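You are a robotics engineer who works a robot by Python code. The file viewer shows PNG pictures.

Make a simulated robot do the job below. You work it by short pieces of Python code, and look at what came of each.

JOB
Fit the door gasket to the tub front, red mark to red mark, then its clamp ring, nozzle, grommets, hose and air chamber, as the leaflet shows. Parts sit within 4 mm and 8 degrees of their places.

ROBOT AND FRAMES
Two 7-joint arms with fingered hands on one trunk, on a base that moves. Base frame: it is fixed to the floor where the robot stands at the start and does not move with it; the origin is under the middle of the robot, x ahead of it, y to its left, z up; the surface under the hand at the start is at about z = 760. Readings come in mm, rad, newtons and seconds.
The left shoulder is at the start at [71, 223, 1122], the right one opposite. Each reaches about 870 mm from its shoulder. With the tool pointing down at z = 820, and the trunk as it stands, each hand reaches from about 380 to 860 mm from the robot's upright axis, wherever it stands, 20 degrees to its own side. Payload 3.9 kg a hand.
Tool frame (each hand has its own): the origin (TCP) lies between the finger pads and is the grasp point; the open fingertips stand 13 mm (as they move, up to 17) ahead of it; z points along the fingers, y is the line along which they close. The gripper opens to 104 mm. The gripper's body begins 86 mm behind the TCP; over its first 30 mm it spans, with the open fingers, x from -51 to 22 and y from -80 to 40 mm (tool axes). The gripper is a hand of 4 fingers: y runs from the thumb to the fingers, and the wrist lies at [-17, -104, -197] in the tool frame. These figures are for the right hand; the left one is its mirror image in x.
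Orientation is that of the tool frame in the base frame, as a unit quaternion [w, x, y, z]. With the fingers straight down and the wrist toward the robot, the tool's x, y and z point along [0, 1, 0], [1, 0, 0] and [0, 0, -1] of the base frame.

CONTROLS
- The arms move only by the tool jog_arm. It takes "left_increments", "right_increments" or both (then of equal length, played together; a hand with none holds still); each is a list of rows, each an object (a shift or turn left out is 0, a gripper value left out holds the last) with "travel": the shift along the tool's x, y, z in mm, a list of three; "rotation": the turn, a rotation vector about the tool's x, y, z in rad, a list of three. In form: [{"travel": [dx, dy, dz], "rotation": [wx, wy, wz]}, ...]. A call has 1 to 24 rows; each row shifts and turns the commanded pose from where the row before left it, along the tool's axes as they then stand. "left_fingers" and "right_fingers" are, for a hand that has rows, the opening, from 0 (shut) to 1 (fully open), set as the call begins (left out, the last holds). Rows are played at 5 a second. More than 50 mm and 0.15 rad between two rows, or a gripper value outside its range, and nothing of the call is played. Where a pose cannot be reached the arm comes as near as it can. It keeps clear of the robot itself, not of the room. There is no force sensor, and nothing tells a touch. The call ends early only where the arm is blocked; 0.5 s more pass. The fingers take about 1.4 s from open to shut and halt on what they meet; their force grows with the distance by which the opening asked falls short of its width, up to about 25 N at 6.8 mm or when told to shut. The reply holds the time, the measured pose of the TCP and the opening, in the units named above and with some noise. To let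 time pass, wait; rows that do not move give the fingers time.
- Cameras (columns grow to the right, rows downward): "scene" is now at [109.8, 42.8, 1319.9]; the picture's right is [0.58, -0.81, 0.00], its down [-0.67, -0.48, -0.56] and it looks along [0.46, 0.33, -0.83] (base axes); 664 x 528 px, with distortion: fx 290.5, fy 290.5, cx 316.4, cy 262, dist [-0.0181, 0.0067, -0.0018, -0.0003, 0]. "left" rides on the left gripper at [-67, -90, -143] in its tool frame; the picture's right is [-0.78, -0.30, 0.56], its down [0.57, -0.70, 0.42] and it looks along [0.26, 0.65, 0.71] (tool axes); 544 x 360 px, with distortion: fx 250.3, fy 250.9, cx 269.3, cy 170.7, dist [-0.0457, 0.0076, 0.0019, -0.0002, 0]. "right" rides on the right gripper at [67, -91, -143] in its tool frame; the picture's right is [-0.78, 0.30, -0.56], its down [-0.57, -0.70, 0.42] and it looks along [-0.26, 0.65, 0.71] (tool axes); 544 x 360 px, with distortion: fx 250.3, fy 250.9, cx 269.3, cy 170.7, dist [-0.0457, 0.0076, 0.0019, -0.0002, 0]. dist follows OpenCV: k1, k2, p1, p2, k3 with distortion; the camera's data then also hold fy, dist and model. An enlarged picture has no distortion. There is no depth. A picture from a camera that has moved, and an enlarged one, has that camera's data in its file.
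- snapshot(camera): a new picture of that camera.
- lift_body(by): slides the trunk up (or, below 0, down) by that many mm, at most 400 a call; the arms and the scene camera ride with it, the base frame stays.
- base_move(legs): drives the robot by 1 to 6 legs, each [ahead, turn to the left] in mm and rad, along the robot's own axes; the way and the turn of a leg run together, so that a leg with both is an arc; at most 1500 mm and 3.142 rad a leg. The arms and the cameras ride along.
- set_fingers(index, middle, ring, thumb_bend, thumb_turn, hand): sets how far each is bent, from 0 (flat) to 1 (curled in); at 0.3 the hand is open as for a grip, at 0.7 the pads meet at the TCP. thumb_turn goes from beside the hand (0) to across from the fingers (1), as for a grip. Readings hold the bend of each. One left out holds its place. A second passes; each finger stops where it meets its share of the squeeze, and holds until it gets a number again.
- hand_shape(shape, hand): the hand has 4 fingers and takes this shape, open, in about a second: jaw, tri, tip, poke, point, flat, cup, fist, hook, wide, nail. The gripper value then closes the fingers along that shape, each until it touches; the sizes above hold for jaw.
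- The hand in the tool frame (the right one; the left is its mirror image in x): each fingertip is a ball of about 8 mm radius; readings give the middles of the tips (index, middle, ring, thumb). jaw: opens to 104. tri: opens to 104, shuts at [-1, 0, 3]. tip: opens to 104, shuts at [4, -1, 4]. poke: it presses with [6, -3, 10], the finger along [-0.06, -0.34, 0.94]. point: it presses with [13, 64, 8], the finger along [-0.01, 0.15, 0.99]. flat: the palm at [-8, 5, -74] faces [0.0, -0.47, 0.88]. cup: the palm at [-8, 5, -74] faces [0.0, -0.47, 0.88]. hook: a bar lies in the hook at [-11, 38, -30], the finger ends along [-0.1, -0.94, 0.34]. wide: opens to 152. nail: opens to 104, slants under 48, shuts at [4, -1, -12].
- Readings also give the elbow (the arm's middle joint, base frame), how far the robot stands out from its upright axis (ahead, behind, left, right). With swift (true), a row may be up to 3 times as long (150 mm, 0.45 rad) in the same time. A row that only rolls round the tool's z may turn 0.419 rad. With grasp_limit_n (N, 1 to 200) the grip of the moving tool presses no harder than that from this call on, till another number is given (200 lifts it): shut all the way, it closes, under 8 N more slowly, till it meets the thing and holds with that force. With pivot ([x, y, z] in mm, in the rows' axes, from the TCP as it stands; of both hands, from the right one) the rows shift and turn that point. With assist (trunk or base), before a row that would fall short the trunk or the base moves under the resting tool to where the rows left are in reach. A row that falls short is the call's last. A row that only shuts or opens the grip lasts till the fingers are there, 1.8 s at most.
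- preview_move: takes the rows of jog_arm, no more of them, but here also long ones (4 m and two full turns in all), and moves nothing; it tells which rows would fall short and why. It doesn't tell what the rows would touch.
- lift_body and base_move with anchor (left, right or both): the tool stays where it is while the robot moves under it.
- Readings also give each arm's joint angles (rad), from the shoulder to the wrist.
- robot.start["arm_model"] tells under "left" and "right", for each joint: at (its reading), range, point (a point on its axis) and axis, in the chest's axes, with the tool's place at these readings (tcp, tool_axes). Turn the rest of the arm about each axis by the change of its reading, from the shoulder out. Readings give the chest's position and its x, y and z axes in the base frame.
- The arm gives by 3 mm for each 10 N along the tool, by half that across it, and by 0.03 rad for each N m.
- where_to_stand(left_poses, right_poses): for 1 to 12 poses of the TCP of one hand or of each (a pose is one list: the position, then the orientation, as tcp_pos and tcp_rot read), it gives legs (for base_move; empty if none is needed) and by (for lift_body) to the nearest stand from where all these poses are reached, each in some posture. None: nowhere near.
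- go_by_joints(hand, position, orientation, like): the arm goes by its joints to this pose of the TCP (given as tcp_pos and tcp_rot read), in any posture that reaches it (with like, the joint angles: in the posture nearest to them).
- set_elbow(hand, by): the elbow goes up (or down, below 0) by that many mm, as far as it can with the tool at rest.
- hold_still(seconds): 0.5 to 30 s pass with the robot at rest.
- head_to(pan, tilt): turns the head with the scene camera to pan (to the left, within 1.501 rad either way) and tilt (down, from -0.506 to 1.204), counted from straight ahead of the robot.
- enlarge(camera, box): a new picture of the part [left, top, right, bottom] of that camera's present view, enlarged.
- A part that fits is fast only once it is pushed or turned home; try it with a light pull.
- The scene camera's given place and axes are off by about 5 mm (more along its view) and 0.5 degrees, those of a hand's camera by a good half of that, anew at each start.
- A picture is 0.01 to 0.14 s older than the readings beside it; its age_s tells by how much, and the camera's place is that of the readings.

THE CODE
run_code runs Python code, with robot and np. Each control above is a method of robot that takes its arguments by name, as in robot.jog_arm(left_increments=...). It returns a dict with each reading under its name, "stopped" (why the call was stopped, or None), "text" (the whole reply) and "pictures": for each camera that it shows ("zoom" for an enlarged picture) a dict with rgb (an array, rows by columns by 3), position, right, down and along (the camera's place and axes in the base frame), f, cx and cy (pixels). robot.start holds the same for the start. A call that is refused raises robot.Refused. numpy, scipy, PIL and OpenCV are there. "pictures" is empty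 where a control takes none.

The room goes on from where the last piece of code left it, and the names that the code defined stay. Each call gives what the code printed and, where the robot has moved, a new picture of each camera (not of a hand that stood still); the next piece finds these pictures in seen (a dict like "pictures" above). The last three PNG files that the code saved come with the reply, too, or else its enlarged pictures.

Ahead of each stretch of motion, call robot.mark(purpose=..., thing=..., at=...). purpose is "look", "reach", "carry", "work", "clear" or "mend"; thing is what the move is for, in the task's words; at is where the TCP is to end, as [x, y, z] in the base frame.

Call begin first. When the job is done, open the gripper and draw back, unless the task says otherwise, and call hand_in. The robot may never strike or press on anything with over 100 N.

Request:
begin()

```text
The code runs in /workdir/runs/start0.
time: 0.0
left_tcp_pos: [415.8, 441.9, 1108.5]
left_tcp_rot: [0.0, 0.706, 0.708, 0.0]
left_gripper_width: 103.8
left_shape: jaw
left_bend: [0.3, 0.3, 0.3, 0.3, 0.98]
left_fingertips: [[-11.7, 59.0, 3.3], [11.4, 59.7, 4.3], [35.2, 60.7, -0.4], [-0.1, -59.4, 0.8]]
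left_joint angles: [0.038, 1.155, 0.771, 2.243, 1.365, -1.871, 0.38]
left_elbow: [98.5, 497.4, 1025.4]
right_tcp_pos: [465.6, 61.9, 1076.1]
right_tcp_rot: [0.0, 0.708, 0.707, 0.0]
right_gripper_width: 103.8
right_shape: jaw
right_bend: [0.3, 0.3, 0.3, 0.3, 0.98]
right_fingertips: [[11.9, 59.0, 3.6], [-11.2, 59.7, 3.5], [-34.1, 58.4, -0.1], [-0.5, -60.2, 1.4]]
right_joint angles: [1.728, 0.75, -1.068, 1.817, -1.885, 1.689, -1.758]
right_elbow: [357.9, -296.5, 1226.3]
trunk travel left (down, up): [-575.0, 365.0]
robot x, y, heading: [-0.2, -1.7, 0.001]
stands out: [544.0, 235.0, 568.0, 358.0]
chest position: [-0.3, 0.8, 1122.6]
chest axes: [[1.0, 0.0, -0.0002], [0.0, 1.0, -0.0002], [0.0002, 0.0002, 1.0]]
head pan, tilt: [0.621, 0.974]
at 0 s; pictures: scene, right, left
```

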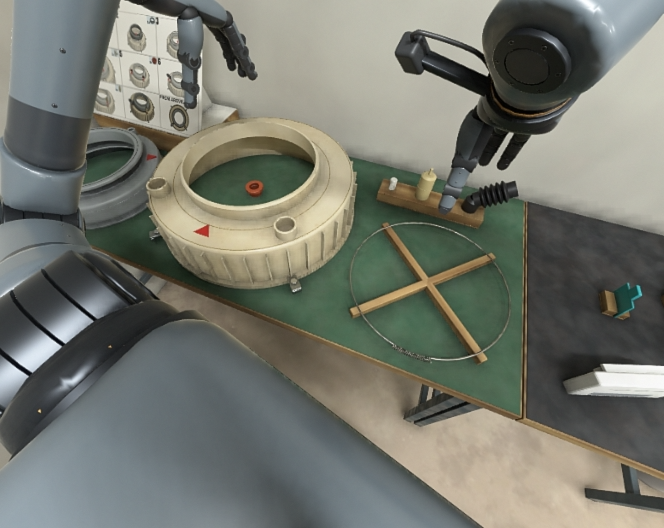

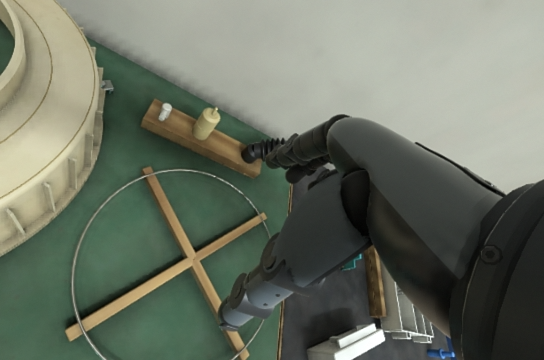

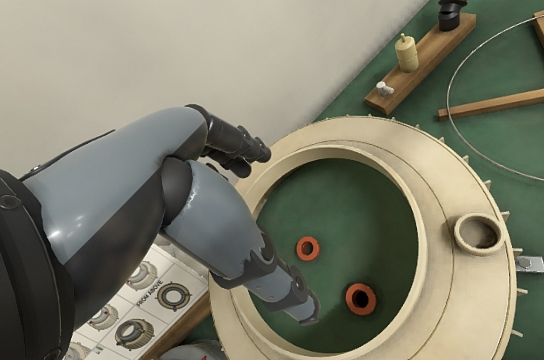

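```python
print(robot.start.keys())
for k,v in robot.start.items():
    if k!='pictures': print(k, v)
for c,p in robot.start['pictures'].items():
    print(c,{k:v for k,v in p.items() if k!='rgb'})
r=robot.enlarge(camera='scene',box=[85,0,215,140])
r=robot.enlarge(camera='left',box=[60,230,220,360])
r=robot.enlarge(camera='scene',box=[70,100,240,260])
```

```text
dict_keys(['stopped', 'text', 'time', 'left_tcp_pos', 'left_tcp_rot', 'left_gripper_width', 'left_shape', 'left_bend', 'left_fingertips', 'left_joint angles', 'left_elbow', 'right_tcp_pos', 'right_tcp_rot', 'right_gripper_width', 'right_shape', 'right_bend', 'right_fingertips', 'right_joint angles', 'right_elbow', 'trunk travel left (down, up)', 'robot x, y, heading', 'stands out', 'chest position', 'chest axes', 'head pan, tilt', 'pictures', 'arm_model'])
stopped None
text time: 0.0
left_tcp_pos: [415.8, 441.9, 1108.5]
left_tcp_rot: [0.0, 0.706, 0.708, 0.0]
left_gripper_width: 103.8
left_shape: jaw
left_bend: [0.3, 0.3, 0.3, 0.3, 0.98]
left_fingertips: [[-11.7, 59.0, 3.3], [11.4, 59.7, 4.3], [35.2, 60.7, -0.4], [-0.1, -59.4, 0.8]]
left_joint angles: [0.038, 1.155, 0.771, 2.243, 1.365, -1.871, 0.38]
left_elbow: [98.5, 497.4, 1025.4]
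right_tcp_pos: [465.6, 61.9, 1076.1]
right_tcp_rot: [0.0, 0.708, 0.707, 0.0]
right_gripper_width: 103.8
right_shape: jaw
right_bend: [0.3, 0.3, 0.3, 0.3, 0.98]
right_fingertips: [[11.9, 59.0, 3.6], [-11.2, 59.7, 3.5], [-34.1, 58.4, -0.1], [-0.5, -60.2, 1.4]]
right_joint angles: [1.728, 0.75, -1.068, 1.817, -1.885, 1.689, -1.758]
right_elbow: [357.9, -296.5, 1226.3]
trunk travel left (down, up): [-575.0, 365.0]
robot x, y, heading: [-0.2, -1.7, 0.001]
stands out: [544.0, 235.0, 568.0, 358.0]
chest position: [-0.3, 0.8, 1122.6]
chest axes: [[1.0, 0.0, -0.0002], [0.0, 1.0, -0.0002], [0.0002, 0.0002, 1.0]]
head pan, tilt: [0.621, 0.974]
time 0.0
left_tcp_pos [415.8, 441.9, 1108.5]
left_tcp_rot [0.0, 0.706, 0.708, 0.0]
left_gripper_width 103.8
left_shape jaw
left_bend [0.3, 0.3, 0.3, 0.3, 0.98]
left_fingertips [[-11.7, 59.0, 3.3], [11.4, 59.7, 4.3], [35.2, 60.7, -0.4], [-0.1, -59.4, 0.8]]
left_joint angles [0.038, 1.155, 0.771, 2.243, 1.365, -1.871, 0.38]
left_elbow [98.5, 497.4, 1025.4]
right_tcp_pos [465.6, 61.9, 1076.1]
right_tcp_rot [0.0, 0.708, 0.707, 0.0]
right_gripper_width 103.8
right_shape jaw
right_bend [0.3, 0.3, 0.3, 0.3, 0.98]
right_fingertips [[11.9, 59.0, 3.6], [-11.2, 59.7, 3.5], [-34.1, 58.4, -0.1], [-0.5, -60.2, 1.4]]
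right_joint angles [1.728, 0.75, -1.068, 1.817, -1.885, 1.689, -1.758]
right_elbow [357.9, -296.5, 1226.3]
trunk travel left (down, up) [-575.0, 365.0]
robot x, y, heading [-0.2, -1.7, 0.001]
stands out [544.0, 235.0, 568.0, 358.0]
chest position [-0.3, 0.8, 1122.6]
chest axes [[1.0, 0.0, -0.0002], [0.0, 1.0, -0.0002], [0.0002, 0.0002, 1.0]]
head pan, tilt [0.621, 0.974]
arm_model {'left': {'at': [0.03752, 1.15506, 0.77074, 2.24257, 1.36485, -1.87082, 0.38118], 'range': [[-1.15192, 2.96706], [-0.40143, 2.56563], [-2.56563, 2.56563], [0.03491, 2.51327], [-2.86234, 2.86234], [-2.00713, 2.00713], [-3.00197, 3.00197]], 'point': [[69.8, 153.4, 0.1], [70.6, 222.9, 0.1], [72.7, 302.2, -34.9], [98.5, 495.5, -96.7], [169.8, 483.2, -9.9], [311.0, 457.9, 182.3], [344.1, 457.9, 138.4]], 'axis': [[0.0, -0.9553, -0.2957], [0.9993, -0.0111, 0.0361], [-0.0247, -0.9148, 0.4032], [0.7166, -0.2975, -0.6309], [-0.5302, 0.3554, -0.7698], [-0.2971, -0.9282, -0.224], [-0.6019, 0.0, 0.7985]], 'slides': [False, False, False, False, False, False, False], 'tcp': [415.5, 441.2, -14.2], 'tool_axes': [[0.0, 1.0, 0.0], [1.0, 0.0, 0.0002], [0.0002, 0.0, -1.0]]}, 'right': {'at': [1.72718, 0.74979, -1.06797, 1.81619, -1.88408, 1.68965, -1.75824], 'range': [[-1.15192, 2.96706], [-0.40143, 2.56563], [-2.56563, 2.56563], [0.03491, 2.51327], [-2.86234, 2.86234], [-2.00713, 2.00713], [-3.00197, 3.00197]], 'point': [[69.8, -153.7, 0.1], [90.1, -216.2, 22.7], [167.3, -248.6, 45.5], [356.3, -297.2, 107.0], [392.5, -195.0, 139.1], [361.8, 42.6, 150.5], [394.9, 42.6, 106.6]], 'axis': [[0.0, -0.9554, 0.2954], [0.1559, -0.2918, -0.9437], [0.8895, -0.3739, 0.2626], [-0.3436, -0.1686, 0.9239], [0.076, 0.9755, 0.2063], [-0.7846, 0.1862, -0.5914], [0.602, 0.0004, -0.7985]], 'slides': [False, False, False, False, False,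 False, False], 'tcp': [466.3, 59.5, -46.0], 'tool_axes': [[-0.0003, 1.0, 0.0002], [1.0, 0.0003, 0.0002], [0.0002, 0.0002, -1.0]]}}
scene {'position': array([ 109.8,   42.8, 1319.9]), 'right': array([ 0.5821, -0.8131,  0.    ]), 'down': array([-0.6728, -0.4817, -0.5615]), 'along': array([ 0.4566,  0.3268, -0.8275]), 'f': 290.5, 'cx': 316.4, 'cy': 262.0, 'fy': 290.5, 'dist': array([-0.0181,  0.0067, -0.0018, -0.0003,  0.    ]), 'model': 'radial', 'age_s': 0.028}
right {'position': array([ 374.4,  126.1, 1218.4]), 'right': array([ 0.2967, -0.7753,  0.5575]), 'down': array([-0.7003, -0.5736, -0.425 ]), 'along': array([ 0.6492, -0.2644, -0.7131]), 'f': 250.3, 'cx': 269.3, 'cy': 170.7, 'fy': 250.9, 'dist': array([-0.0457,  0.0076,  0.0019, -0.0002,  0.    ]), 'model': 'radial', 'age_s': 0.019}
left {'position': array([ 325.9,  374.2, 1250.9]), 'right': array([-0.2961, -0.7755, -0.5577]), 'down': array([-0.7011,  0.5729, -0.4244]), 'along': array([ 0.6486,  0.2653, -0.7134]), 'f': 250.3, 'cx': 269.3, 'cy': 170.7, 'fy': 250.9, 'dist': array([-0.0457,  0.0076,  0.0019, -0.0002,  0.    ]), 'model': 'radial', 'age_s': 0.034}
at 0 s; pictures: 002_zoom.png, 003_zoom.png, 004_zoom.png
```

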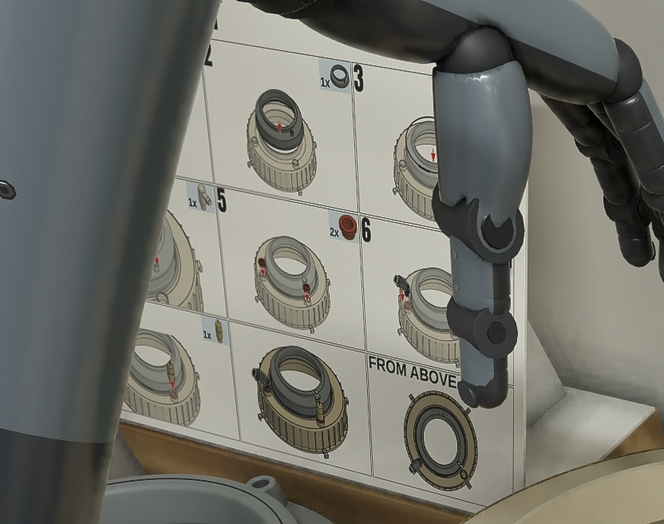

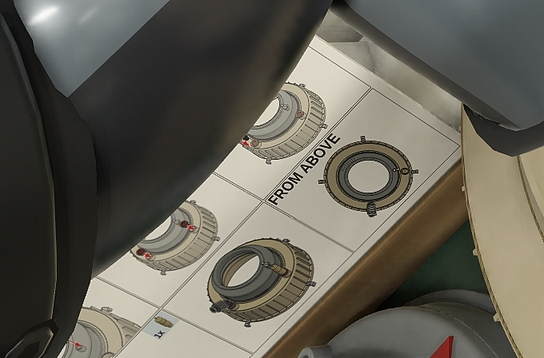

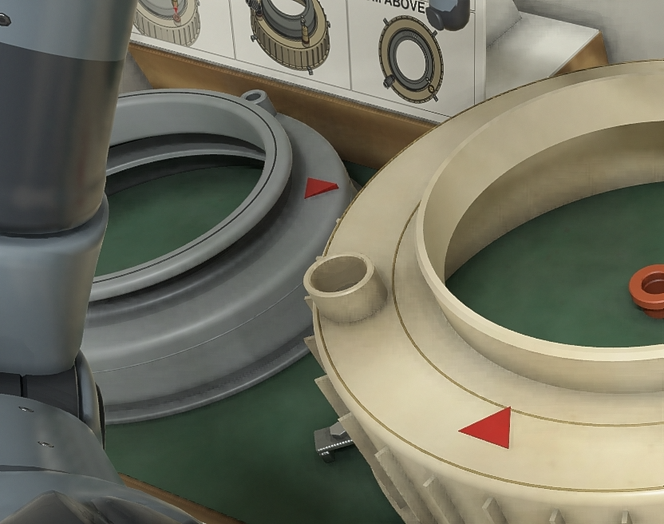

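```python
import cv2, pickle
from PIL import Image
from scipy.spatial.transform import Rotation as Rot
np.set_printoptions(precision=3, suppress=True, linewidth=160)
def Kof(p): return np.array([[p['f'],0,p['cx']],[0,p.get('fy',p['f']),p['cy']],[0,0,1.]])
def Dof(p): return np.array(p['dist'],float) if p.get('dist') is not None else np.zeros(5)
def Rof(p):
    M=np.array([p['right'],p['down'],p['along']],float)
    u,s,vt=np.linalg.svd(M); return u@vt
def ray(p,uv):
    n=cv2.undistortPoints(np.array(uv,float).reshape(-1,1,2),Kof(p),Dof(p)).reshape(-1,2)
    d=np.c_[n,np.ones(len(n))]@Rof(p)
    return d/np.linalg.norm(d,axis=1,keepdims=True)
def onz(p,uv,z):
    d=ray(p,uv); o=np.array(p['position'],float)
    r=o+d*((z-o[2])/d[:,2])[:,None]
    return r[0] if np.ndim(uv)==1 else r
def proj(p,P):
    P=np.array(P,float); one=P.ndim==1; P=P.reshape(-1,3)
    c=(P-np.array(p['position']))@Rof(p).T
    uv,_=cv2.projectPoints(c,np.zeros(3),np.zeros(3),Kof(p),Dof(p))
    uv=uv.reshape(-1,2); return uv[0] if one else uv
def tri(obs):
    A=np.zeros((3,3)); b=np.zeros(3); L=[]
    for p,uv in obs:
        d=ray(p,uv)[0]; o=np.array(p['position'],float); M=np.eye(3)-np.outer(d,d); A+=M; b+=M@o; L.append((M,o))
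    X=np.linalg.solve(A,b)
    return X,[round(float(np.linalg.norm(M@(X-o))),1) for M,o in L]
S0=robot.start['pictures']
sc=S0['scene']; lc=S0['left']; rc=S0['right']
print('grommet',tri([(sc,(254,187)),(lc,(307,247))]))
print('port R',tri([(sc,(285,225)),(lc,(478,232))]))
print('nozzle',tri([(sc,(393,180)),(lc,(381,86)),(rc,(167,106))]))
print('chamber',tri([(sc,(432,170)),(lc,(403,35)),(rc,(216,108))]))
print('cross',tri([(sc,(428,283)),(rc,(191,260))]))
for n,uv,z in [('gasket',(105,160),820),('mark g',(151,157),810),('mark t',(203,231),860),('edge',(90,246),760),('edge',(520,418),760),('back',(525,202),760),('back',(355,157),760),('leaf',(198,135),780)]:
    print(n,onz(sc,uv,z))
r=robot.enlarge(camera='scene',box=[370,150,530,250])
r=robot.enlarge(camera='right',box=[130,80,310,200])
r=robot.enlarge(camera='left',box=[340,0,510,120])
```

```text
grommet (array([521.527, 543.51 , 771.944]), [6.2, 6.2])
port R (array([381.062, 306.447, 898.927]), [4.4, 4.4])
nozzle (array([716.751, 227.166, 818.335]), [5.2, 5.5, 2.2])
chamber (array([735.822, 148.366, 875.966]), [5.4, 6.6, 1.4])
cross (array([503.532,  30.038, 778.207]), [0.8, 0.8])
gasket [321.92  910.321 820.   ]
mark g [410.043 832.837 810.   ]
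mark t [289.922 459.951 860.   ]
edge [135.076 739.488 760.   ]
edge [ 358.227 -210.664  760.   ]
back [910.758 -84.746 760.   ]
back [806.875 395.032 760.   ]
leaf [586.44  851.095 780.   ]
at 0 s; pictures: 005_zoom.png, 006_zoom.png, 007_zoom.png
```

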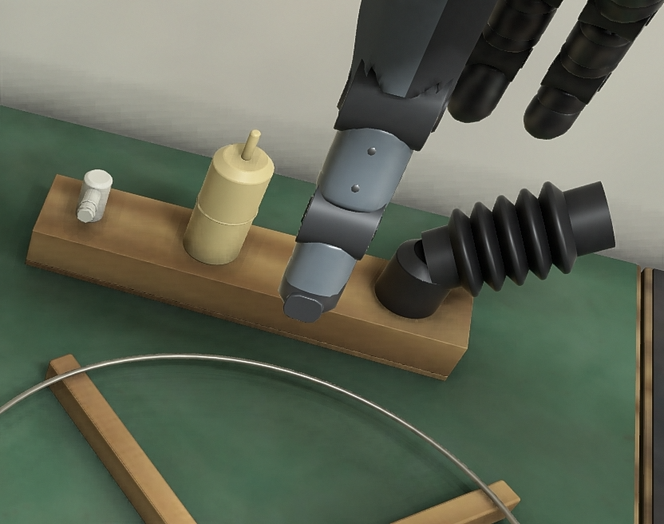

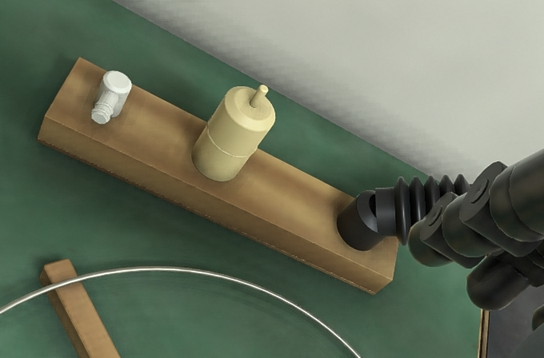

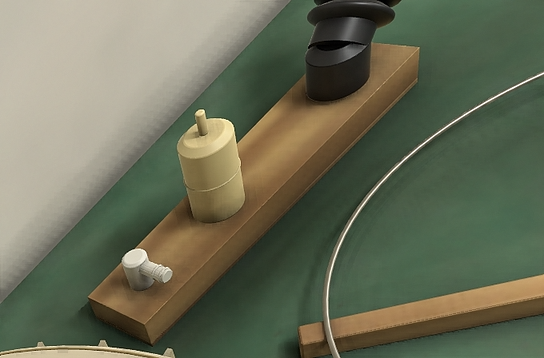

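```python
robot.mark(purpose="look", thing="door gasket and leaflet", at=[415.8,441.9,1108.5])
r=robot.head_to(pan=1.25,tilt=0.7)
print(r['text'])
S1=r['pictures']
print({k:v for k,v in S1['scene'].items() if k!='rgb'})
```

```text
time: 1.4
left_tcp_pos: [415.8, 441.9, 1108.5]
left_tcp_rot: [0.0, 0.706, 0.708, 0.0]
left_gripper_width: 103.8
left_shape: jaw
left_bend: [0.3, 0.3, 0.3, 0.3, 0.98]
left_fingertips: [[-11.7, 59.0, 3.3], [11.4, 59.7, 4.3], [35.2, 60.7, -0.4], [-0.1, -59.4, 0.8]]
left_joint angles: [0.038, 1.155, 0.771, 2.243, 1.365, -1.871, 0.38]
left_elbow: [98.5, 497.4, 1025.4]
right_tcp_pos: [465.6, 61.9, 1076.1]
right_tcp_rot: [0.0, 0.708, 0.707, 0.0]
right_gripper_width: 103.8
right_shape: jaw
right_bend: [0.3, 0.3, 0.3, 0.3, 0.98]
right_fingertips: [[11.9, 59.0, 3.6], [-11.2, 59.7, 3.5], [-34.1, 58.4, -0.1], [-0.5, -60.2, 1.4]]
right_joint angles: [1.728, 0.75, -1.068, 1.817, -1.885, 1.689, -1.758]
right_elbow: [357.9, -296.5, 1226.3]
trunk travel left (down, up): [-575.0, 365.0]
robot x, y, heading: [-0.2, -1.7, 0.001]
stands out: [544.0, 235.0, 568.0, 358.0]
chest position: [-0.3, 0.8, 1122.6]
chest axes: [[1.0, 0.0, -0.0001], [0.0, 1.0, -0.0002], [0.0001, 0.0002, 1.0]]
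head pan, tilt: [1.251, 0.7]
Traceback (most recent call last):
  File "code3", line 5, in <module>
    print({k:v for k,v in S1['scene'].items() if k!='rgb'})
                          ~~^^^^^^^^^
KeyError: 'scene'
at 1 s; pictures: scene
```

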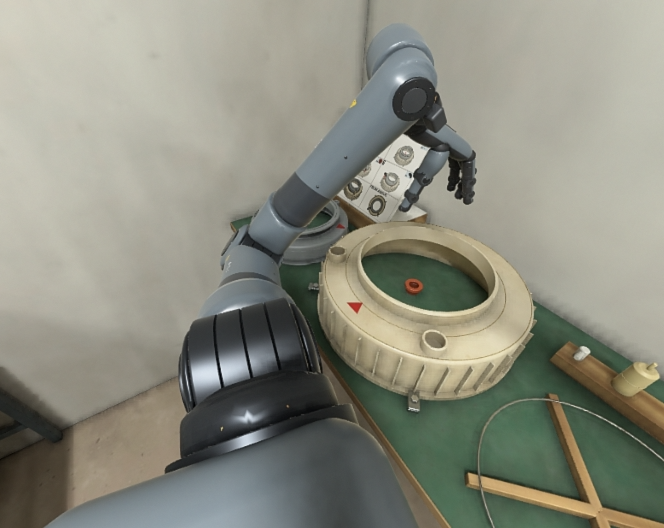

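```python
S1=dict(seen); s1=S1['scene']
print({k:v for k,v in s1.items() if k!='rgb'})
for n,uv,z in [('wall',(62,430),0),('wall',(180,376),0),('bench corner',(231,222),760),('edge',(455,525),760),('edge',(325,352),760),('back',(530,298),760),('back',(660,378),760),('leg',(55,438),0)]:
    print(n,onz(s1,uv,z))
def up(p,box,k=4,name='a.png'):
    im=Image.fromarray(p['rgb']).crop(box); im=im.resize((im.width*k,im.height*k),Image.BICUBIC); im.save(name)
z1=robot.enlarge(camera='scene',box=[300,200,560,420])['pictures']['zoom']
z2=robot.enlarge(camera='scene',box=[320,130,440,230])['pictures']['zoom']
z3=robot.enlarge(camera='left',box=[190,100,544,360])['pictures']['zoom']
print({k:v for k,v in z1.items() if k!='rgb'}, z1['rgb'].shape)
```

```text
{'position': array([  77.8,   83.4, 1342.2]), 'right': array([ 0.949, -0.315, -0.   ]), 'down': array([-0.203, -0.611, -0.765]), 'along': array([ 0.241,  0.727, -0.644]), 'f': 290.5, 'cx': 316.4, 'cy': 262.0, 'fy': 290.5, 'dist': array([-0.018,  0.007, -0.002, -0.   ,  0.   ]), 'model': 'radial', 'age_s': 0.044}
wall [-806.689  876.478    0.   ]
wall [-330.917  981.496    0.   ]
bench corner [  66.178 1060.369  760.   ]
edge [299.778  88.161 760.   ]
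edge [213.81  431.601 760.   ]
back [801.11 410.59 760.  ]
back [867.81  144.155 760.   ]
leg [-824.603  849.699    0.   ]
{'position': array([  77.8,   83.4, 1342.2]), 'right': array([ 0.949, -0.315, -0.   ]), 'down': array([-0.203, -0.611, -0.765]), 'along': array([ 0.241,  0.727, -0.644]), 'f': 682.2, 'cx': 61.1, 'cy': 145.9, 'age_s': 0.044} (524, 664, 3)
at 1 s; pictures: 010_zoom.png, 011_zoom.png, 012_zoom.png
```

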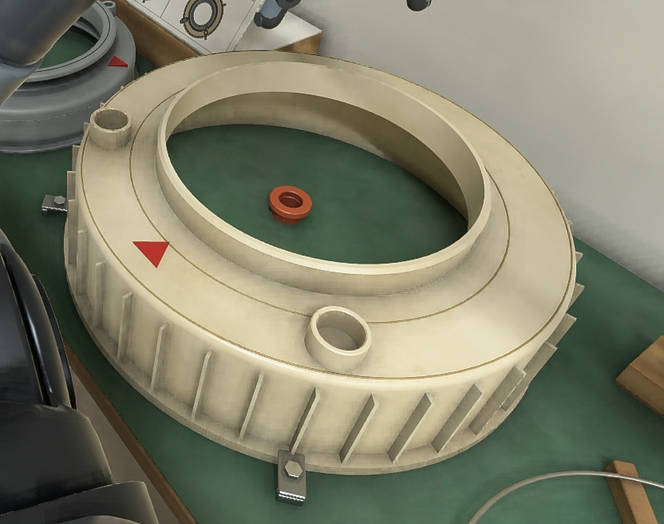

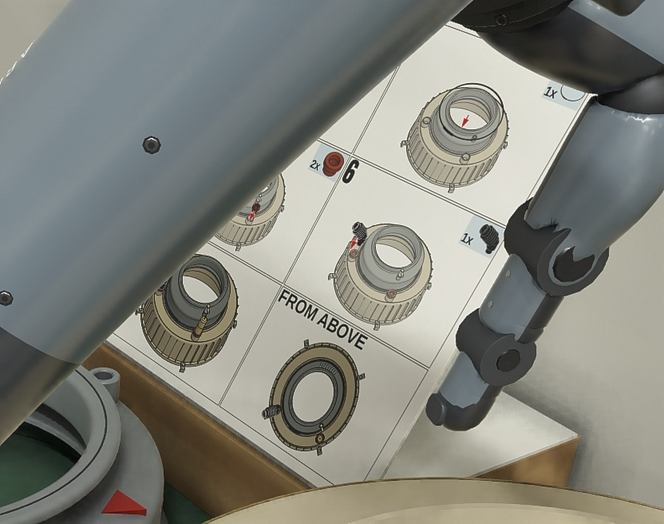

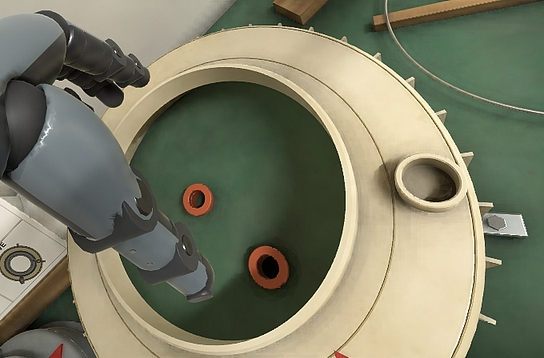

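```python
from scipy.optimize import least_squares
def fitcirc(obs,x0,fixz=None,fixr=None):
    def unpack(x):
        x=list(x); c=x[:2]; i=2
        if fixz is None: z=x[i]; i+=1
        else: z=fixz
        r=x[i] if fixr is None else fixr
        return c,z,r
    def res(x):
        c,z,r=unpack(x); out=[]
        for p,uv in obs:
            P=onz(p,np.array(uv,float).reshape(-1,2),z)
            out+=list(np.hypot(P[:,0]-c[0],P[:,1]-c[1])-r)
        return out
    x=list(x0[:2])+([x0[2]] if fixz is None else [])+([x0[3]] if fixr is None else [])
    s=least_squares(res,x); c,z,r=unpack(s.x)
    return np.array([c[0],c[1],z,r]),np.round(s.fun,1)
o1=(z1,[(156,148),(163,114),(200,79),(270,61),(340,64),(420,95),(470,140),(490,187),(480,225),(440,259),(365,273),(280,262),(210,226),(170,186)])
o2=(z3,[(357,200),(345,145),(310,95),(265,69),(220,64),(170,76),(135,103),(95,260),(120,305),(160,335),(230,351),(290,327),(335,272)])
print(fitcirc([o1,o2],[470,480,920,130]))
print(fitcirc([o1],[470,480,920,130],fixz=910)[0],fitcirc([o2],[470,480,920,130],fixz=910)[0])
print('port',tri([(z1,(340,329)),(z3,(429,178))]))
print('grom',tri([(z1,(291,200)),(z3,(197,199))]))
print('bolt',tri([(z1,(293,468)),(z3,(497,222))]))
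z4=robot.enlarge(camera='left',box=[280,220,390,330])['pictures']['zoom']
z5=robot.enlarge(camera='right',box=[40,150,300,360])['pictures']['zoom']
z6=robot.enlarge(camera='scene',box=[380,255,450,315])['pictures']['zoom']
```

```text
(array([486.783, 493.685, 903.427, 160.419]), array([ 4.3,  1. , -2. , -1.5,  5.2,  1.4, -6.3, -9. , -9.8, -6.4, -2.1,  5. ,  6. ,  6.2,  2.9,  3.6,  4.4,  4.5,  3.5,  6.6,  4. ,  1.3, -2.9, -7.2, -5.2,
       -4.4, -3.3]))
[476.313 490.435 910.    157.375] [488.353 489.042 910.    158.187]
port (array([381.07 , 306.521, 901.21 ]), [5.2, 5.2])
grom (array([520.852, 543.097, 773.629]), [4.0, 4.0])
bolt (array([343.042, 266.042, 780.627]), [4.5, 4.5])
at 1 s; pictures: 013_zoom.png, 014_zoom.png, 015_zoom.png
```

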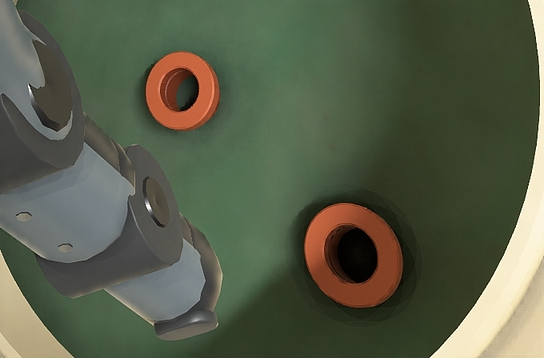

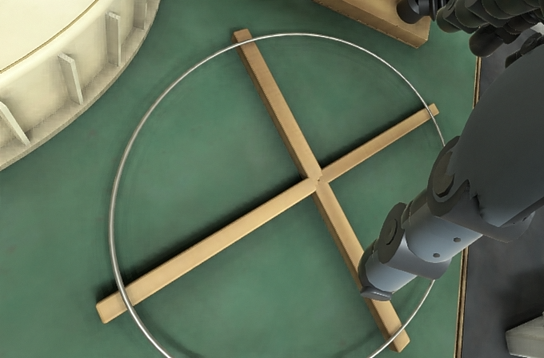

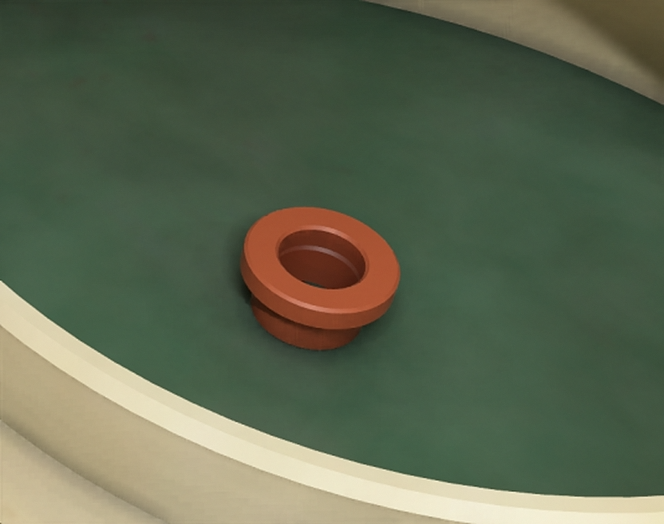

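```python
AM=robot.start['arm_model']
def q2R(q): return Rot.from_quat([q[1],q[2],q[3],q[0]]).as_matrix()
def R2q(R):
    x=Rot.from_matrix(R).as_quat(); return [float(x[3]),float(x[0]),float(x[1]),float(x[2])]
def rod(a,t):
    K=np.array([[0,-a[2],a[1]],[a[2],0,-a[0]],[-a[1],a[0],0]]); return np.eye(3)+np.sin(t)*K+(1-np.cos(t))*K@K
MD={}
for h in ('left','right'):
    m=AM[h]; ax=np.array(m['axis']); ax/=np.linalg.norm(ax,axis=1,keepdims=True)
    T=np.array(m['tool_axes']).T; u,s,vt=np.linalg.svd(T)
    MD[h]=dict(at=np.array(m['at']),rng=np.array(m['range']),pt=np.array(m['point']),ax=ax,tcp=np.array(m['tcp']),T=u@vt)
def fk(h,q):
    m=MD[h]; R=np.eye(3); t=np.zeros(3); pts=[]; axs=[]
    for i in range(7):
        pts.append(R@m['pt'][i]+t); axs.append(R@m['ax'][i])
        Ri=rod(m['ax'][i],q[i]-m['at'][i]); ti=m['pt'][i]-Ri@m['pt'][i]
        t=R@ti+t; R=R@Ri
    return R@m['tcp']+t,R@m['T'],np.array(pts),np.array(axs)
def ik(h,p,Rt,q0,it=80,marg=0.04,qpref=None):
    m=MD[h]; q=np.array(q0,float); lo=m['rng'][:,0]+marg; hi=m['rng'][:,1]-marg
    for k in range(it):
        P,R,pts,axs=fk(h,q)
        e=np.r_[p-P,300*Rot.from_matrix(Rt@R.T).as_rotvec()]
        if np.linalg.norm(e)<0.3 and (qpref is None or k>25): break
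        J=np.r_[np.cross(axs,P-pts).T,300*axs.T]
        free=np.ones(7,bool)
        for _ in range(3):
            Jf=J*free; Ji=Jf.T@np.linalg.inv(Jf@Jf.T+400*np.eye(6))
            dq=Ji@e
            if qpref is not None and k<25: dq+=(np.eye(7)-np.linalg.pinv(Jf)@Jf)@((qpref-q)*free)*0.3
            bad=((q<=lo+1e-6)&(dq<0))|((q>=hi-1e-6)&(dq>0))
            if not (bad&free).any(): break
            free&=~bad
        n=np.abs(dq).max()
        if n>0.35: dq*=0.35/n
        q=np.clip(q+dq,lo,hi)
    P,R,pts,axs=fk(h,q)
    return q,np.linalg.norm(np.r_[p-P,300*Rot.from_matrix(Rt@R.T).as_rotvec()])
def Rdown(yaw,tilt=0.,roll=0.):
    # tool y toward heading yaw (deg), z down; tilt>0: fingers lean toward +y (wrist lower); roll about tool y
    a=np.radians(yaw); y=np.array([np.cos(a),np.sin(a),0]); z=np.array([0,0,-1.]); x=np.cross(y,z)
    R=np.c_[x,y,z]
    return R@rod([1,0,0],-np.radians(tilt))@rod([0,1,0],np.radians(roll))
print(Rdown(0),Rdown(0,20))
for h in MD:
    P,R,pts,axs=fk(h,MD[h]['at']); print(h,P,(pts-P)@R)
ST=r
print(robot.preview_move(left_increments=[{'travel':[-240,20,0],'rotation':[0,0,0]}])['text'])
print([a for a in dir(robot) if not a.startswith('_')])
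```

```text
[[ 0.  1.  0.]
 [ 1.  0.  0.]
 [ 0.  0. -1.]] [[ 0.     0.94   0.342]
 [ 1.     0.     0.   ]
 [ 0.     0.342 -0.94 ]]
left [415.5 441.2 -14.2] [[-287.8   -345.697  -14.369]
 [-218.3   -344.897  -14.369]
 [-139.    -342.804   20.631]
 [  54.3   -317.016   82.437]
 [  42.    -245.699   -4.349]
 [  16.7   -104.461 -196.521]
 [  16.7    -71.369 -152.614]]
right [466.3  59.5 -46. ] [[-213.072 -396.555  -46.222]
 [-275.573 -376.269  -68.83 ]
 [-307.992 -299.074  -91.621]
 [-356.636 -110.076 -153.093]
 [-254.441  -73.839 -185.166]
 [ -16.829 -104.466 -196.524]
 [ -16.848  -71.375 -152.618]]
every row is in reach
left fingertips at the last pose, as now bent (base frame): [[495.0, 189.0, 1105.0], [496.0, 212.0, 1104.0], [496.0, 236.0, 1108.0], [376.0, 201.0, 1107.0]]
['Refused', 'start']
at 1 s; pictures: scene
```

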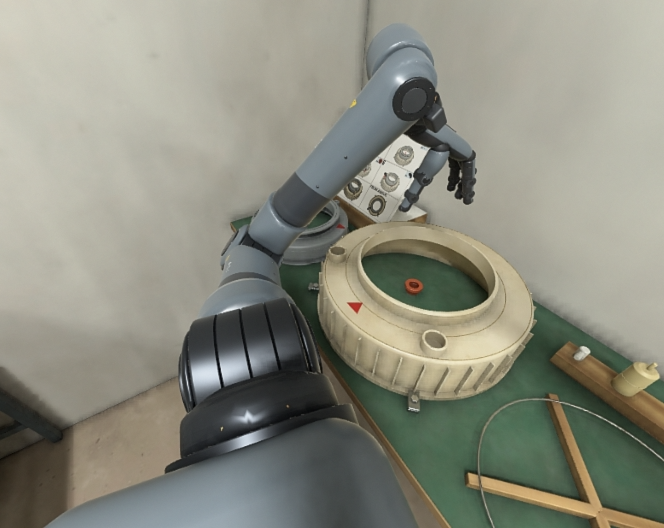

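```python
import os,json
print(os.listdir('.'))
im=Image.open('004_zoom.png'); print(im.info)
zg=robot.enlarge(camera='scene',box=[265,185,365,275])['pictures']['zoom']
zl=robot.enlarge(camera='left',box=[140,300,260,360])['pictures']['zoom']
zr=robot.enlarge(camera='scene',box=[410,320,460,360])['pictures']['zoom']
```

```text
['now.json', '.link', '.new', '.mark', '.shown', 'printed.txt', 'pics']
Traceback (most recent call last):
  File "code7", line 3, in <module>
    im=Image.open('004_zoom.png'); print(im.info)
FileNotFoundError: [Errno 2] No such file or directory: '004_zoom.png'
at 1 s; pictures: none, as the robot has not moved
```

```python
zg=robot.enlarge(camera='scene',box=[265,185,365,275])['pictures']['zoom']
zl=robot.enlarge(camera='left',box=[140,300,260,360])['pictures']['zoom']
# the start zoom of the gasket: box [70,100,240,260] of the start scene view
def zoomcam(p,box,W=664,H=524):
    n=cv2.undistortPoints(np.array([[box[0],box[1]],[box[2],box[3]]],float).reshape(-1,1,2),Kof(p),Dof(p)).reshape(-1,2)
    return n
print({k:v for k,v in zg.items() if k!='rgb'})
up(sc,(70,110,180,240),7,'a.png')
```

```text
{'position': array([  77.8,   83.4, 1342.2]), 'right': array([ 0.949, -0.315, -0.   ]), 'down': array([-0.203, -0.611, -0.765]), 'along': array([ 0.241,  0.727, -0.644]), 'f': 1688.9, 'cx': 339.9, 'cy': 447.7, 'age_s': 0.044}
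at 1 s; pictures: a.png
```

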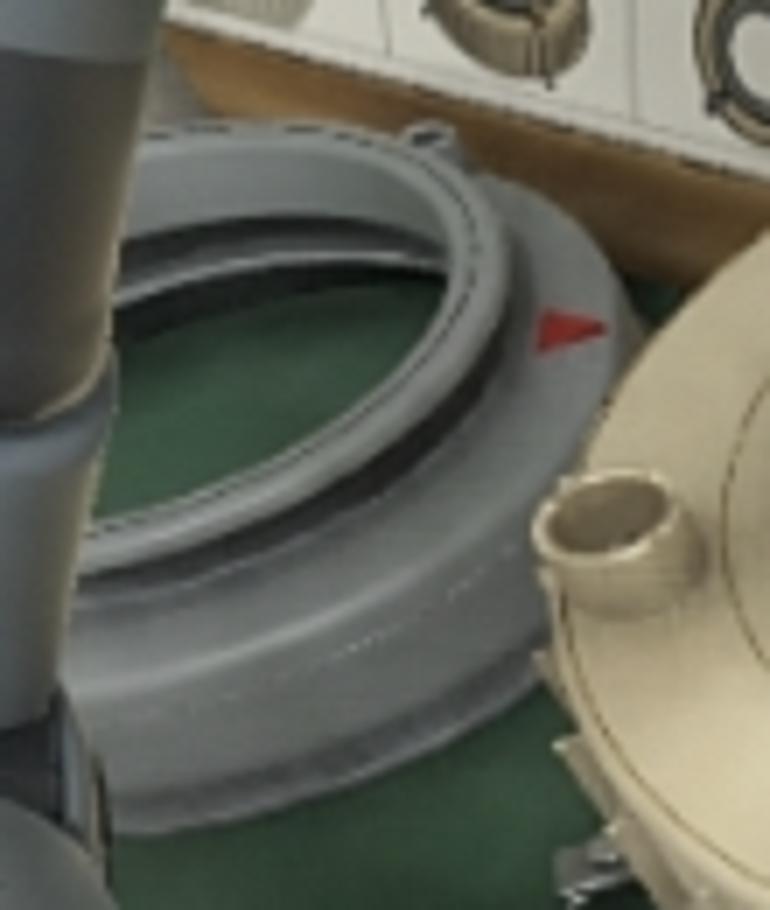

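```python
def un(box,k,pts): return (np.array(pts,float)+0.5)/k-0.5+np.array(box[:2])
B=(70,110,180,240)
bot=un(B,7,[(115,833),(200,826),(300,800),(400,760),(480,720),(535,685)])
print(fitcirc([(sc,bot)],[300,850,760,170],fixz=760),fitcirc([(sc,bot)],[300,850,760,170],fixz=760,fixr=172))
lip=un(B,7,[(90,540),(200,510),(300,460),(400,385),(460,310),(475,240),(440,180),(370,143),(280,128),(200,130),(145,140)])
for z in (830,850,870): print(fitcirc([(sc,lip)],[300,850,760,130],fixz=z)[0], onz(sc,un(B,7,(570,330)),z-30),onz(sc,un(B,7,(430,135)),z-10))
Image.fromarray(zg['rgb']).save('a.png');Image.fromarray(zl['rgb']).save('b.png')
```

```text
(array([291.605, 911.553, 760.   , 173.004]), array([-0.6,  1. ,  0.2, -0.9, -0.1,  0.4])) (array([291.176, 910.59 , 760.   , 172.   ]), array([-0.6,  1. ,  0.2, -0.9, -0.1,  0.4]))
[298.137 953.149 830.    133.679] [416.758 849.448 800.   ] [454.48  983.437 820.   ]
[290.448 915.984 850.    128.222] [404.95  818.417 820.   ] [440.69  945.804 840.   ]
[282.759 878.82  870.    122.764] [393.142 787.387 840.   ] [426.9   908.171 860.   ]
at 1 s; pictures: a.png, b.png
```

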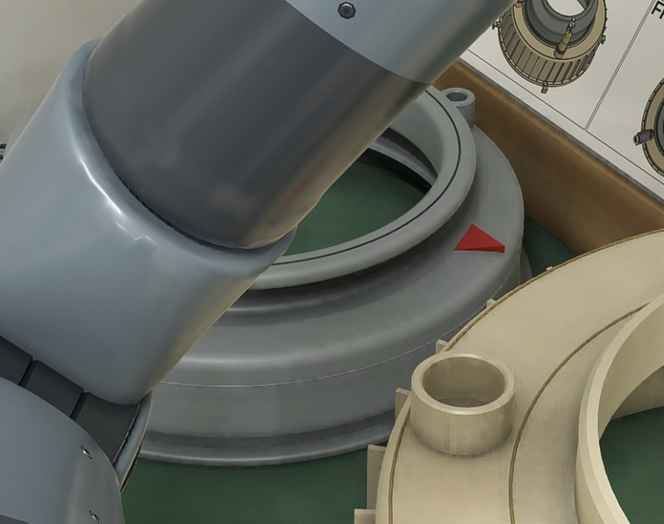

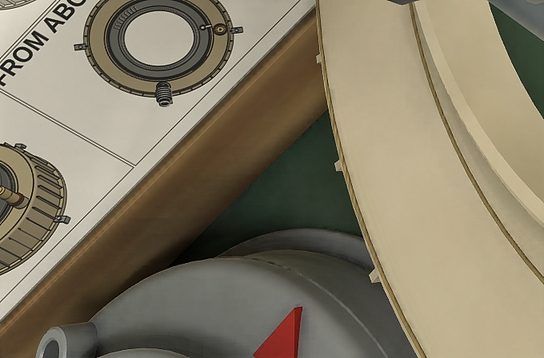

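```python
from scipy.spatial.transform import Slerp
TH=np.radians(13.0); U=np.array([np.cos(TH),np.sin(TH),0]); V=np.array([-np.sin(TH),np.cos(TH),0]); Z=np.array([0,0,1.])
def W(u,v,z=0): return u*U+v*V+z*Z
def uv_(P): P=np.array(P,float); return np.array([P[:2]@U[:2],P[:2]@V[:2]]+([P[2]] if len(P)>2 else []))
LOG=[]
def upd(r):
    global ST
    if 'left_tcp_pos' in r: ST=r
    LOG.append({k:v for k,v in r.items() if k not in('pictures','text')})
    return r
def pose(h,st=None):
    st=st or ST; return np.array(st[h+'_tcp_pos'],float),q2R(st[h+'_tcp_rot'])
def ang(Ra,Rb): return np.linalg.norm(Rot.from_matrix(Ra.T@Rb).as_rotvec())
def rows_from(p,R,poses):
    rows=[]
    for P,Rn in poses:
        rows.append({'travel':[float(x) for x in R.T@(P-p)],'rotation':[float(x) for x in Rot.from_matrix(R.T@Rn).as_rotvec()]}); p,R=P,Rn
    return rows
def densify(p,R,wps,blend=0,dl=2.):
    Ps=[p]; Rs=[R]
    for P,Rn in wps:
        P=np.array(P,float); p0,R0=Ps[-1],Rs[-1]; w=Rot.from_matrix(R0.T@Rn).as_rotvec()
        n=max(1,int(np.ceil(max(np.linalg.norm(P-p0),np.linalg.norm(w)*320)/dl)))
        for i in range(1,n+1):
            Ps.append(p0+(P-p0)*i/n); Rs.append(R0@Rot.from_rotvec(w*i/n).as_matrix())
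    Ps=np.array(Ps); Q=Rot.from_matrix(np.array(Rs)).as_quat()
    for i in range(1,len(Q)):
        if Q[i]@Q[i-1]<0: Q[i]*=-1
    if blend>0:
        k=int(blend/dl); P2=Ps.copy(); Q2=Q.copy()
        for i in range(len(Ps)):
            j=min(k,i,len(Ps)-1-i); P2[i]=Ps[i-j:i+j+1].mean(0); Q2[i]=Q[i-j:i+j+1].mean(0)
        Ps,Q=P2,Q2
    return Ps,Rot.from_quat(Q).as_matrix()
def path(p,R,wps,step=42,blend=40,n=None,ease=True):
    Ps,Rs=densify(p,R,wps,blend)
    d=np.maximum(np.linalg.norm(np.diff(Ps,axis=0),axis=1),np.array([ang(a,b) for a,b in zip(Rs[:-1],Rs[1:])])*320)
    s=np.r_[0,np.cumsum(d+1e-9)]
    if n is None: n=max(1,int(np.ceil(s[-1]/step+(1 if ease and s[-1]>step else 0))))
    w=np.ones(n)
    if ease and n>=3: w[0]=0.55; w[-1]=0.45
    t=np.cumsum(w)/w.sum()*s[-1]; t[-1]=s[-1]
    sl=Slerp(s,Rot.from_matrix(Rs))
    return [(np.array([np.interp(x,s,Ps[:,k]) for k in range(3)]),sl([x]).as_matrix()[0]) for x in t]
CMD={h:pose(h) for h in('left','right')}
def plan(left=None,right=None,step=42,blend=40,ease=True):
    w={'left':left,'right':right}; w={h:v for h,v in w.items() if v is not None}
    n=max(len(path(*CMD[h],v,step,blend,ease=ease)) for h,v in w.items())
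    return {h:path(*CMD[h],v,step,blend,n,ease) for h,v in w.items()}
def prev(pl,every=1):
    kw={}
    for h,ps in pl.items():
        k=max(every,int(np.ceil(len(ps)/24))); sub=ps[k-1::k]
        if len(ps)%k: sub=sub+[ps[-1]]
        kw[h+'_increments']=rows_from(*CMD[h],sub)
    return robot.preview_move(**kw)['text']
def show(r=None):
    r=r or ST
    for h in('left','right'):
        p,R=pose(h,r)
        print(h,'uv',uv_(p).round(1),'err',(p-CMD[h][0]).round(1),round(ang(R,CMD[h][1]),3),'w',r[h+'_gripper_width'],'q',r[h+'_joint angles'],'elb',uv_(r[h+'_elbow']).round())
    print('base',r['robot x, y, heading'],'chest',r['chest position'],'out',r['stands out'],'t',r['time'],'stopped',r['stopped'])
def run(pl,fingers={},**extra):
    n=len(next(iter(pl.values()))); i=0
    while i<n:
        m=min(24,n-i); kw={}
        for h,ps in pl.items():
            kw[h+'_increments']=rows_from(*CMD[h],ps[i:i+m])
            if h in fingers and i==0: kw[h+'_fingers']=float(fingers[h])
        r=upd(robot.jog_arm(**kw,**extra))
        for h,ps in pl.items(): CMD[h]=ps[i+m-1]
        i+=m
        if r['stopped']:
            print('STOPPED',r['stopped']); show(r)
            for h in pl: CMD[h]=pose(h)
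            return r
    return r
def sync(*hs):
    for h in hs or('left','right'): CMD[h]=pose(h)
print('grommet2',onz(z4,(354,255),778),'grommet1',onz(z4,(182,90),775))
pl=plan(left=[([380,220,1108],Rdown(0))],right=[([380,-220,1108],Rdown(0))])
print(len(pl['left']),prev(pl))
for h in pl:
    q=np.array(ST[h+'_joint angles'])
    for P,R in pl[h]: q,e=ik(h,P-np.array(ST['chest position']),R,q)
    print(h,q,e,fk(h,q)[2][3])
```

```text
grommet2 [397.977 487.642 778.   ] grommet1 [522.289 539.121 775.   ]
9 left hand would fall short: row 6, 7, 8, 9 (row 6: joint 4 at its end (1 is at the shoulder); short by 19.0 mm and 0.0 rad; another posture of the arm reaches the last pose; with assist the robot looks for a place from which the rows are in reach)
left fingertips at the last pose, as now bent (base frame): [[438.0, 208.0, 1104.0], [439.0, 231.0, 1103.0], [439.0, 255.0, 1107.0], [319.0, 220.0, 1106.0]]
right fingertips at the last pose, as now bent (base frame): [[440.0, -210.0, 1105.0], [441.0, -233.0, 1104.0], [440.0, -257.0, 1108.0], [321.0, -222.0, 1107.0]]
left [-0.921  1.88   1.581  2.473  1.77  -1.404  1.066] 31.18532065633956 [ 78.969 490.53  112.216]
right [ 1.31   2.148 -0.737  2.362 -1.259  1.232 -2.411] 0.06674490496106986 [  37.495 -478.836  133.521]
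at 1 s; pictures: scene
```

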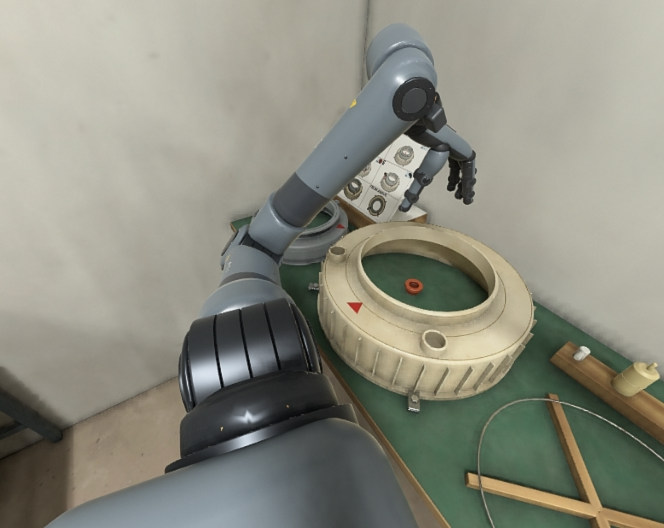

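```python
Mi=np.diag([1,-1,1.]); 
qL=np.array(ST['left_joint angles']); P,R,_,_=fk('left',qL)
import itertools
best=[]
for s in itertools.product([1,-1],repeat=7):
    P2,R2,_,_=fk('right',qL*np.array(s)); best.append((np.linalg.norm(P2-Mi@P)+300*ang(R2,Mi@R@np.diag([-1,1,1.])),s))
print(sorted(best)[:2])
rng_=np.random.default_rng(0)
def margin(h,q): r=MD[h]['rng']; return np.minimum(q-r[:,0],r[:,1]-q)
def allik(h,P,R,n=30):
    out=[]
    for i in range(n):
        r=MD[h]['rng']; q0=r[:,0]+(r[:,1]-r[:,0])*rng_.random(7); q0[0]=rng_.uniform(0,1.5); q0[1]=rng_.uniform(0.2,1.5); q0[2]=rng_.uniform(-1,1)
        q,e=ik(h,P,R,q0,it=50)
        if e<1: out.append(q)
    return out
for yaw in (-135,-90,-45,0,45,90,135,180):
    S=allik('left',np.array([560,150,-300.]),Rdown(yaw),24)
    for sg in(1,-1):
        s=[q for q in S if q[5]*sg>0]
        if s:
            q=max(s,key=lambda q:margin('left',q).min()); print(yaw,sg,q,fk('left',q)[2][3].round())
```

```text
[(np.float64(0.36293424890143333), (1, 1, 1, 1, 1, 1, 1)), (np.float64(50.287746117093334), (-1, 1, 1, 1, 1, 1, 1))]
-135 1 [ 1.203  0.806 -1.367  0.955 -0.978  1.575  1.074] [340. 355. -40.]
-135 -1 [ 1.048  0.78  -0.929  1.326  1.905 -1.672 -1.646] [328. 362. -70.]
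-90 1 [ 1.236  1.122 -1.571  1.384 -0.757  0.934  1.678] [296. 423.   1.]
-90 -1 [ 0.938  1.076 -0.981  1.705  1.87  -1.093 -0.933] [277. 432. -51.]
-45 1 [ 0.324  0.381  0.017  1.703 -2.356  1.474  2.561] [ 196.  323. -244.]
-45 -1 [ 0.35   0.661 -0.385  1.991  0.861 -1.309 -0.075] [ 197.  384. -209.]
0 1 [ 0.911  1.143 -0.994  1.888 -2.316  1.133 -2.105] [263. 445. -45.]
0 -1 [ 0.304  0.498 -0.513  2.037  0.189 -1.501  0.729] [ 187.  342. -240.]
45 1 [ 0.926  0.85  -0.92   1.774 -2.545  1.768 -1.46 ] [304. 387. -88.]
45 -1 [ 1.081  0.937 -1.368  2.014  0.701 -1.698  2.127] [311. 395. -53.]
90 1 [ 1.474  0.718 -1.582  1.346 -1.854  1.779 -0.655] [365. 311.  19.]
90 -1 [ 1.816  0.659 -2.05   1.73   1.654 -1.489  2.872] [365. 272.  99.]
135 1 [ 1.382  0.578 -1.463  0.939 -1.614  1.965 -0.174] [372. 281. -17.]
135 -1 [ 1.396  0.623 -1.477  1.356  1.702 -1.948 -2.913] [370. 292.  -9.]
180 1 [ 1.615  0.56  -2.181  0.811 -0.606  1.692  0.272] [376. 266.  31.]
180 -1 [ 1.259  0.622 -1.2    1.156  1.868 -1.941 -2.316] [362. 304. -40.]
at 1 s; pictures: none, as the robot has not moved
```

```python
def Rz(a): return rod([0,0,1],np.radians(a))
def Rb(yaw,tilt=0,roll=0): return Rdown(yaw+13.0,tilt,roll)   # yaw in bench frame
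def tochest(stand,P,R):
    u,v,hd,zc=stand; C=Rz(hd+13.0); return C.T@(P-W(u,v,zc)),C.T@R
def ikbest(h,stand,P,R,sg,n=6):
    Pc,Rc=tochest(stand,P,R); out=[]
    for i in range(n):
        q0=np.array([rng_.uniform(.3,1.5),rng_.uniform(.4,1.2),rng_.uniform(-1.5,0),1.4,-sg*1.5,sg*1.4,rng_.uniform(-2,2)])
        q,e=ik(h,Pc,Rc,q0,it=40)
        if q[5]*sg>0: out.append((e>1,e if e>1 else -margin(h,q).min(),q))
    if not out: return None,999
    o=min(out,key=lambda t:t[:2]); return o[2],round(o[1],2)
G0=W(488,822,845); T0=W(582,370,975)
def gpose(C,a,r=126):  # left hand at bearing a, right opposite; both y point to the right hand's side
    d=W(np.cos(np.radians(a)),np.sin(np.radians(a)))
    return (C+r*d,Rb(a-180)),(C-r*d,Rb(a-180))
for zc in (1220,1300):
  for su,sv in ((40,420),(40,500)):
    for a in (175,190):
        out=[]
        for C,aa,hds in ((G0,a,(30,45,60)),(T0,a-128,(-30,-15,0))):
            L,Rr=gpose(C,aa)
            out.append([(hd,ikbest('left',(su,sv,hd,zc),*L,-1,4)[1],ikbest('right',(su,sv,hd,zc),*Rr,1,4)[1]) for hd in hds])
        print(zc,su,sv,a,[[tuple(float(x) for x in t) for t in o] for o in out])
```

```text
1220 40 420 175 [[(30.0, -0.33, -0.29), (45.0, -0.53, -0.72), (60.0, -0.76, -0.71)], [(-30.0, -0.54, -0.04), (-15.0, -0.39, -0.06), (0.0, -0.24, -0.04)]]
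1220 40 420 190 [[(30.0, -0.27, 1.63), (45.0, -0.49, -0.54), (60.0, -0.68, -0.77)], [(-30.0, -0.62, -0.07), (-15.0, -0.6, -0.04), (0.0, -0.43, -0.04)]]
1220 40 500 175 [[(30.0, -0.23, -0.76), (45.0, -0.43, -0.58), (60.0, -0.62, -0.6)], [(-30.0, -0.53, -0.12), (-15.0, -0.4, -0.05), (0.0, 7.67, -0.12)]]
1220 40 500 190 [[(30.0, -0.23, -0.59), (45.0, -0.39, -0.59), (60.0, -0.61, -0.66)], [(-30.0, -0.75, -0.07), (-15.0, -0.43, -0.11), (0.0, -0.58, -0.07)]]
1300 40 420 175 [[(30.0, -0.55, 21.69), (45.0, -0.72, -0.64), (60.0, -0.93, -0.76)], [(-30.0, -0.47, -0.12), (-15.0, -0.43, -0.05), (0.0, 3.3, -0.13)]]
1300 40 420 190 [[(30.0, -0.51, 31.54), (45.0, -0.68, -0.58), (60.0, -0.86, -0.42)], [(-30.0, -0.74, -0.15), (-15.0, -0.66, -0.18), (0.0, -0.57, -0.1)]]
1300 40 500 175 [[(30.0, -0.45, -0.6), (45.0, -0.63, -0.33), (60.0, -0.8, -0.54)], [(-30.0, -0.52, -0.22), (-15.0, -0.5, -0.08), (0.0, 20.8, -0.04)]]
1300 40 500 190 [[(30.0, -0.44, -0.58), (45.0, -0.61, -0.51), (60.0, -0.77, -0.6)], [(-30.0, -0.71, -0.32), (-15.0, -0.67, -0.14), (0.0, -0.66, -0.15)]]
at 1 s; pictures: none, as the robot has not moved
```

```python
robot.mark(purpose="reach", thing="door gasket and grommets (stand in front of the tub)", at=[415.8,441.9,1108.5])
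r=upd(robot.lift_body(by=160,anchor='both')); show(); sync()
pl=plan(left=[([390,200,1080],Rdown(-15))],right=[([390,-190,1080],Rdown(-15))])
print(len(pl['left']),prev(pl))
for h in pl:
    q=np.array(ST[h+'_joint angles'])
    for P,R in pl[h]: q,e=ik(h,P-np.array(ST['chest position']),R,q)
    print(h,q,e,fk(h,q)[2][3])
```

```text
left uv [ 504.3  337.2 1107.1] err [-0.3  0.1 -1.4] 0.0 w 103.8 q [-0.279, 0.836, 0.595, 2.375, 1.018, -1.574, 0.22] elb [ 127.  431. 1102.]
right uv [ 467.4  -46.4 1074.6] err [ 0.3 -2.  -1.5] 0.0 w 103.8 q [1.522, 0.682, -1.288, 1.916, -2.159, 1.52, -1.578] elb [ 296. -374. 1316.]
base [-0.2, -1.7, 0.001] chest [0.6, 0.2, 1282.4] out [544.0, 235.0, 521.0, 352.0] t 4.4 stopped None
8 left hand would fall short: row 3, 4, 5, 6, 7, 8 (row 3: joint 4, 6 at its end (1 is at the shoulder); short by 12.0 mm and 0.017 rad; another posture of the arm reaches the last pose; with assist the robot looks for a place from which the rows are in reach)
left fingertips at the last pose, as now bent (base frame): [[443.0, 172.0, 1078.0], [450.0, 194.0, 1077.0], [456.0, 217.0, 1081.0], [331.0, 215.0, 1080.0]]
right fingertips at the last pose, as now bent (base frame): [[451.0, -194.0, 1079.0], [446.0, -216.0, 1078.0], [440.0, -240.0, 1082.0], [333.0, -175.0, 1081.0]]
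left [ 0.091 -0.361 -0.13   2.473 -0.291 -1.967 -0.37 ] 36.876575660560285 [ 121.669  115.996 -265.424]
right [ 0.502  1.394 -0.348  2.473 -2.147  1.615 -1.829] 14.959757144508648 [ 172.397 -496.212  -28.797]
at 4 s; pictures: scene
```

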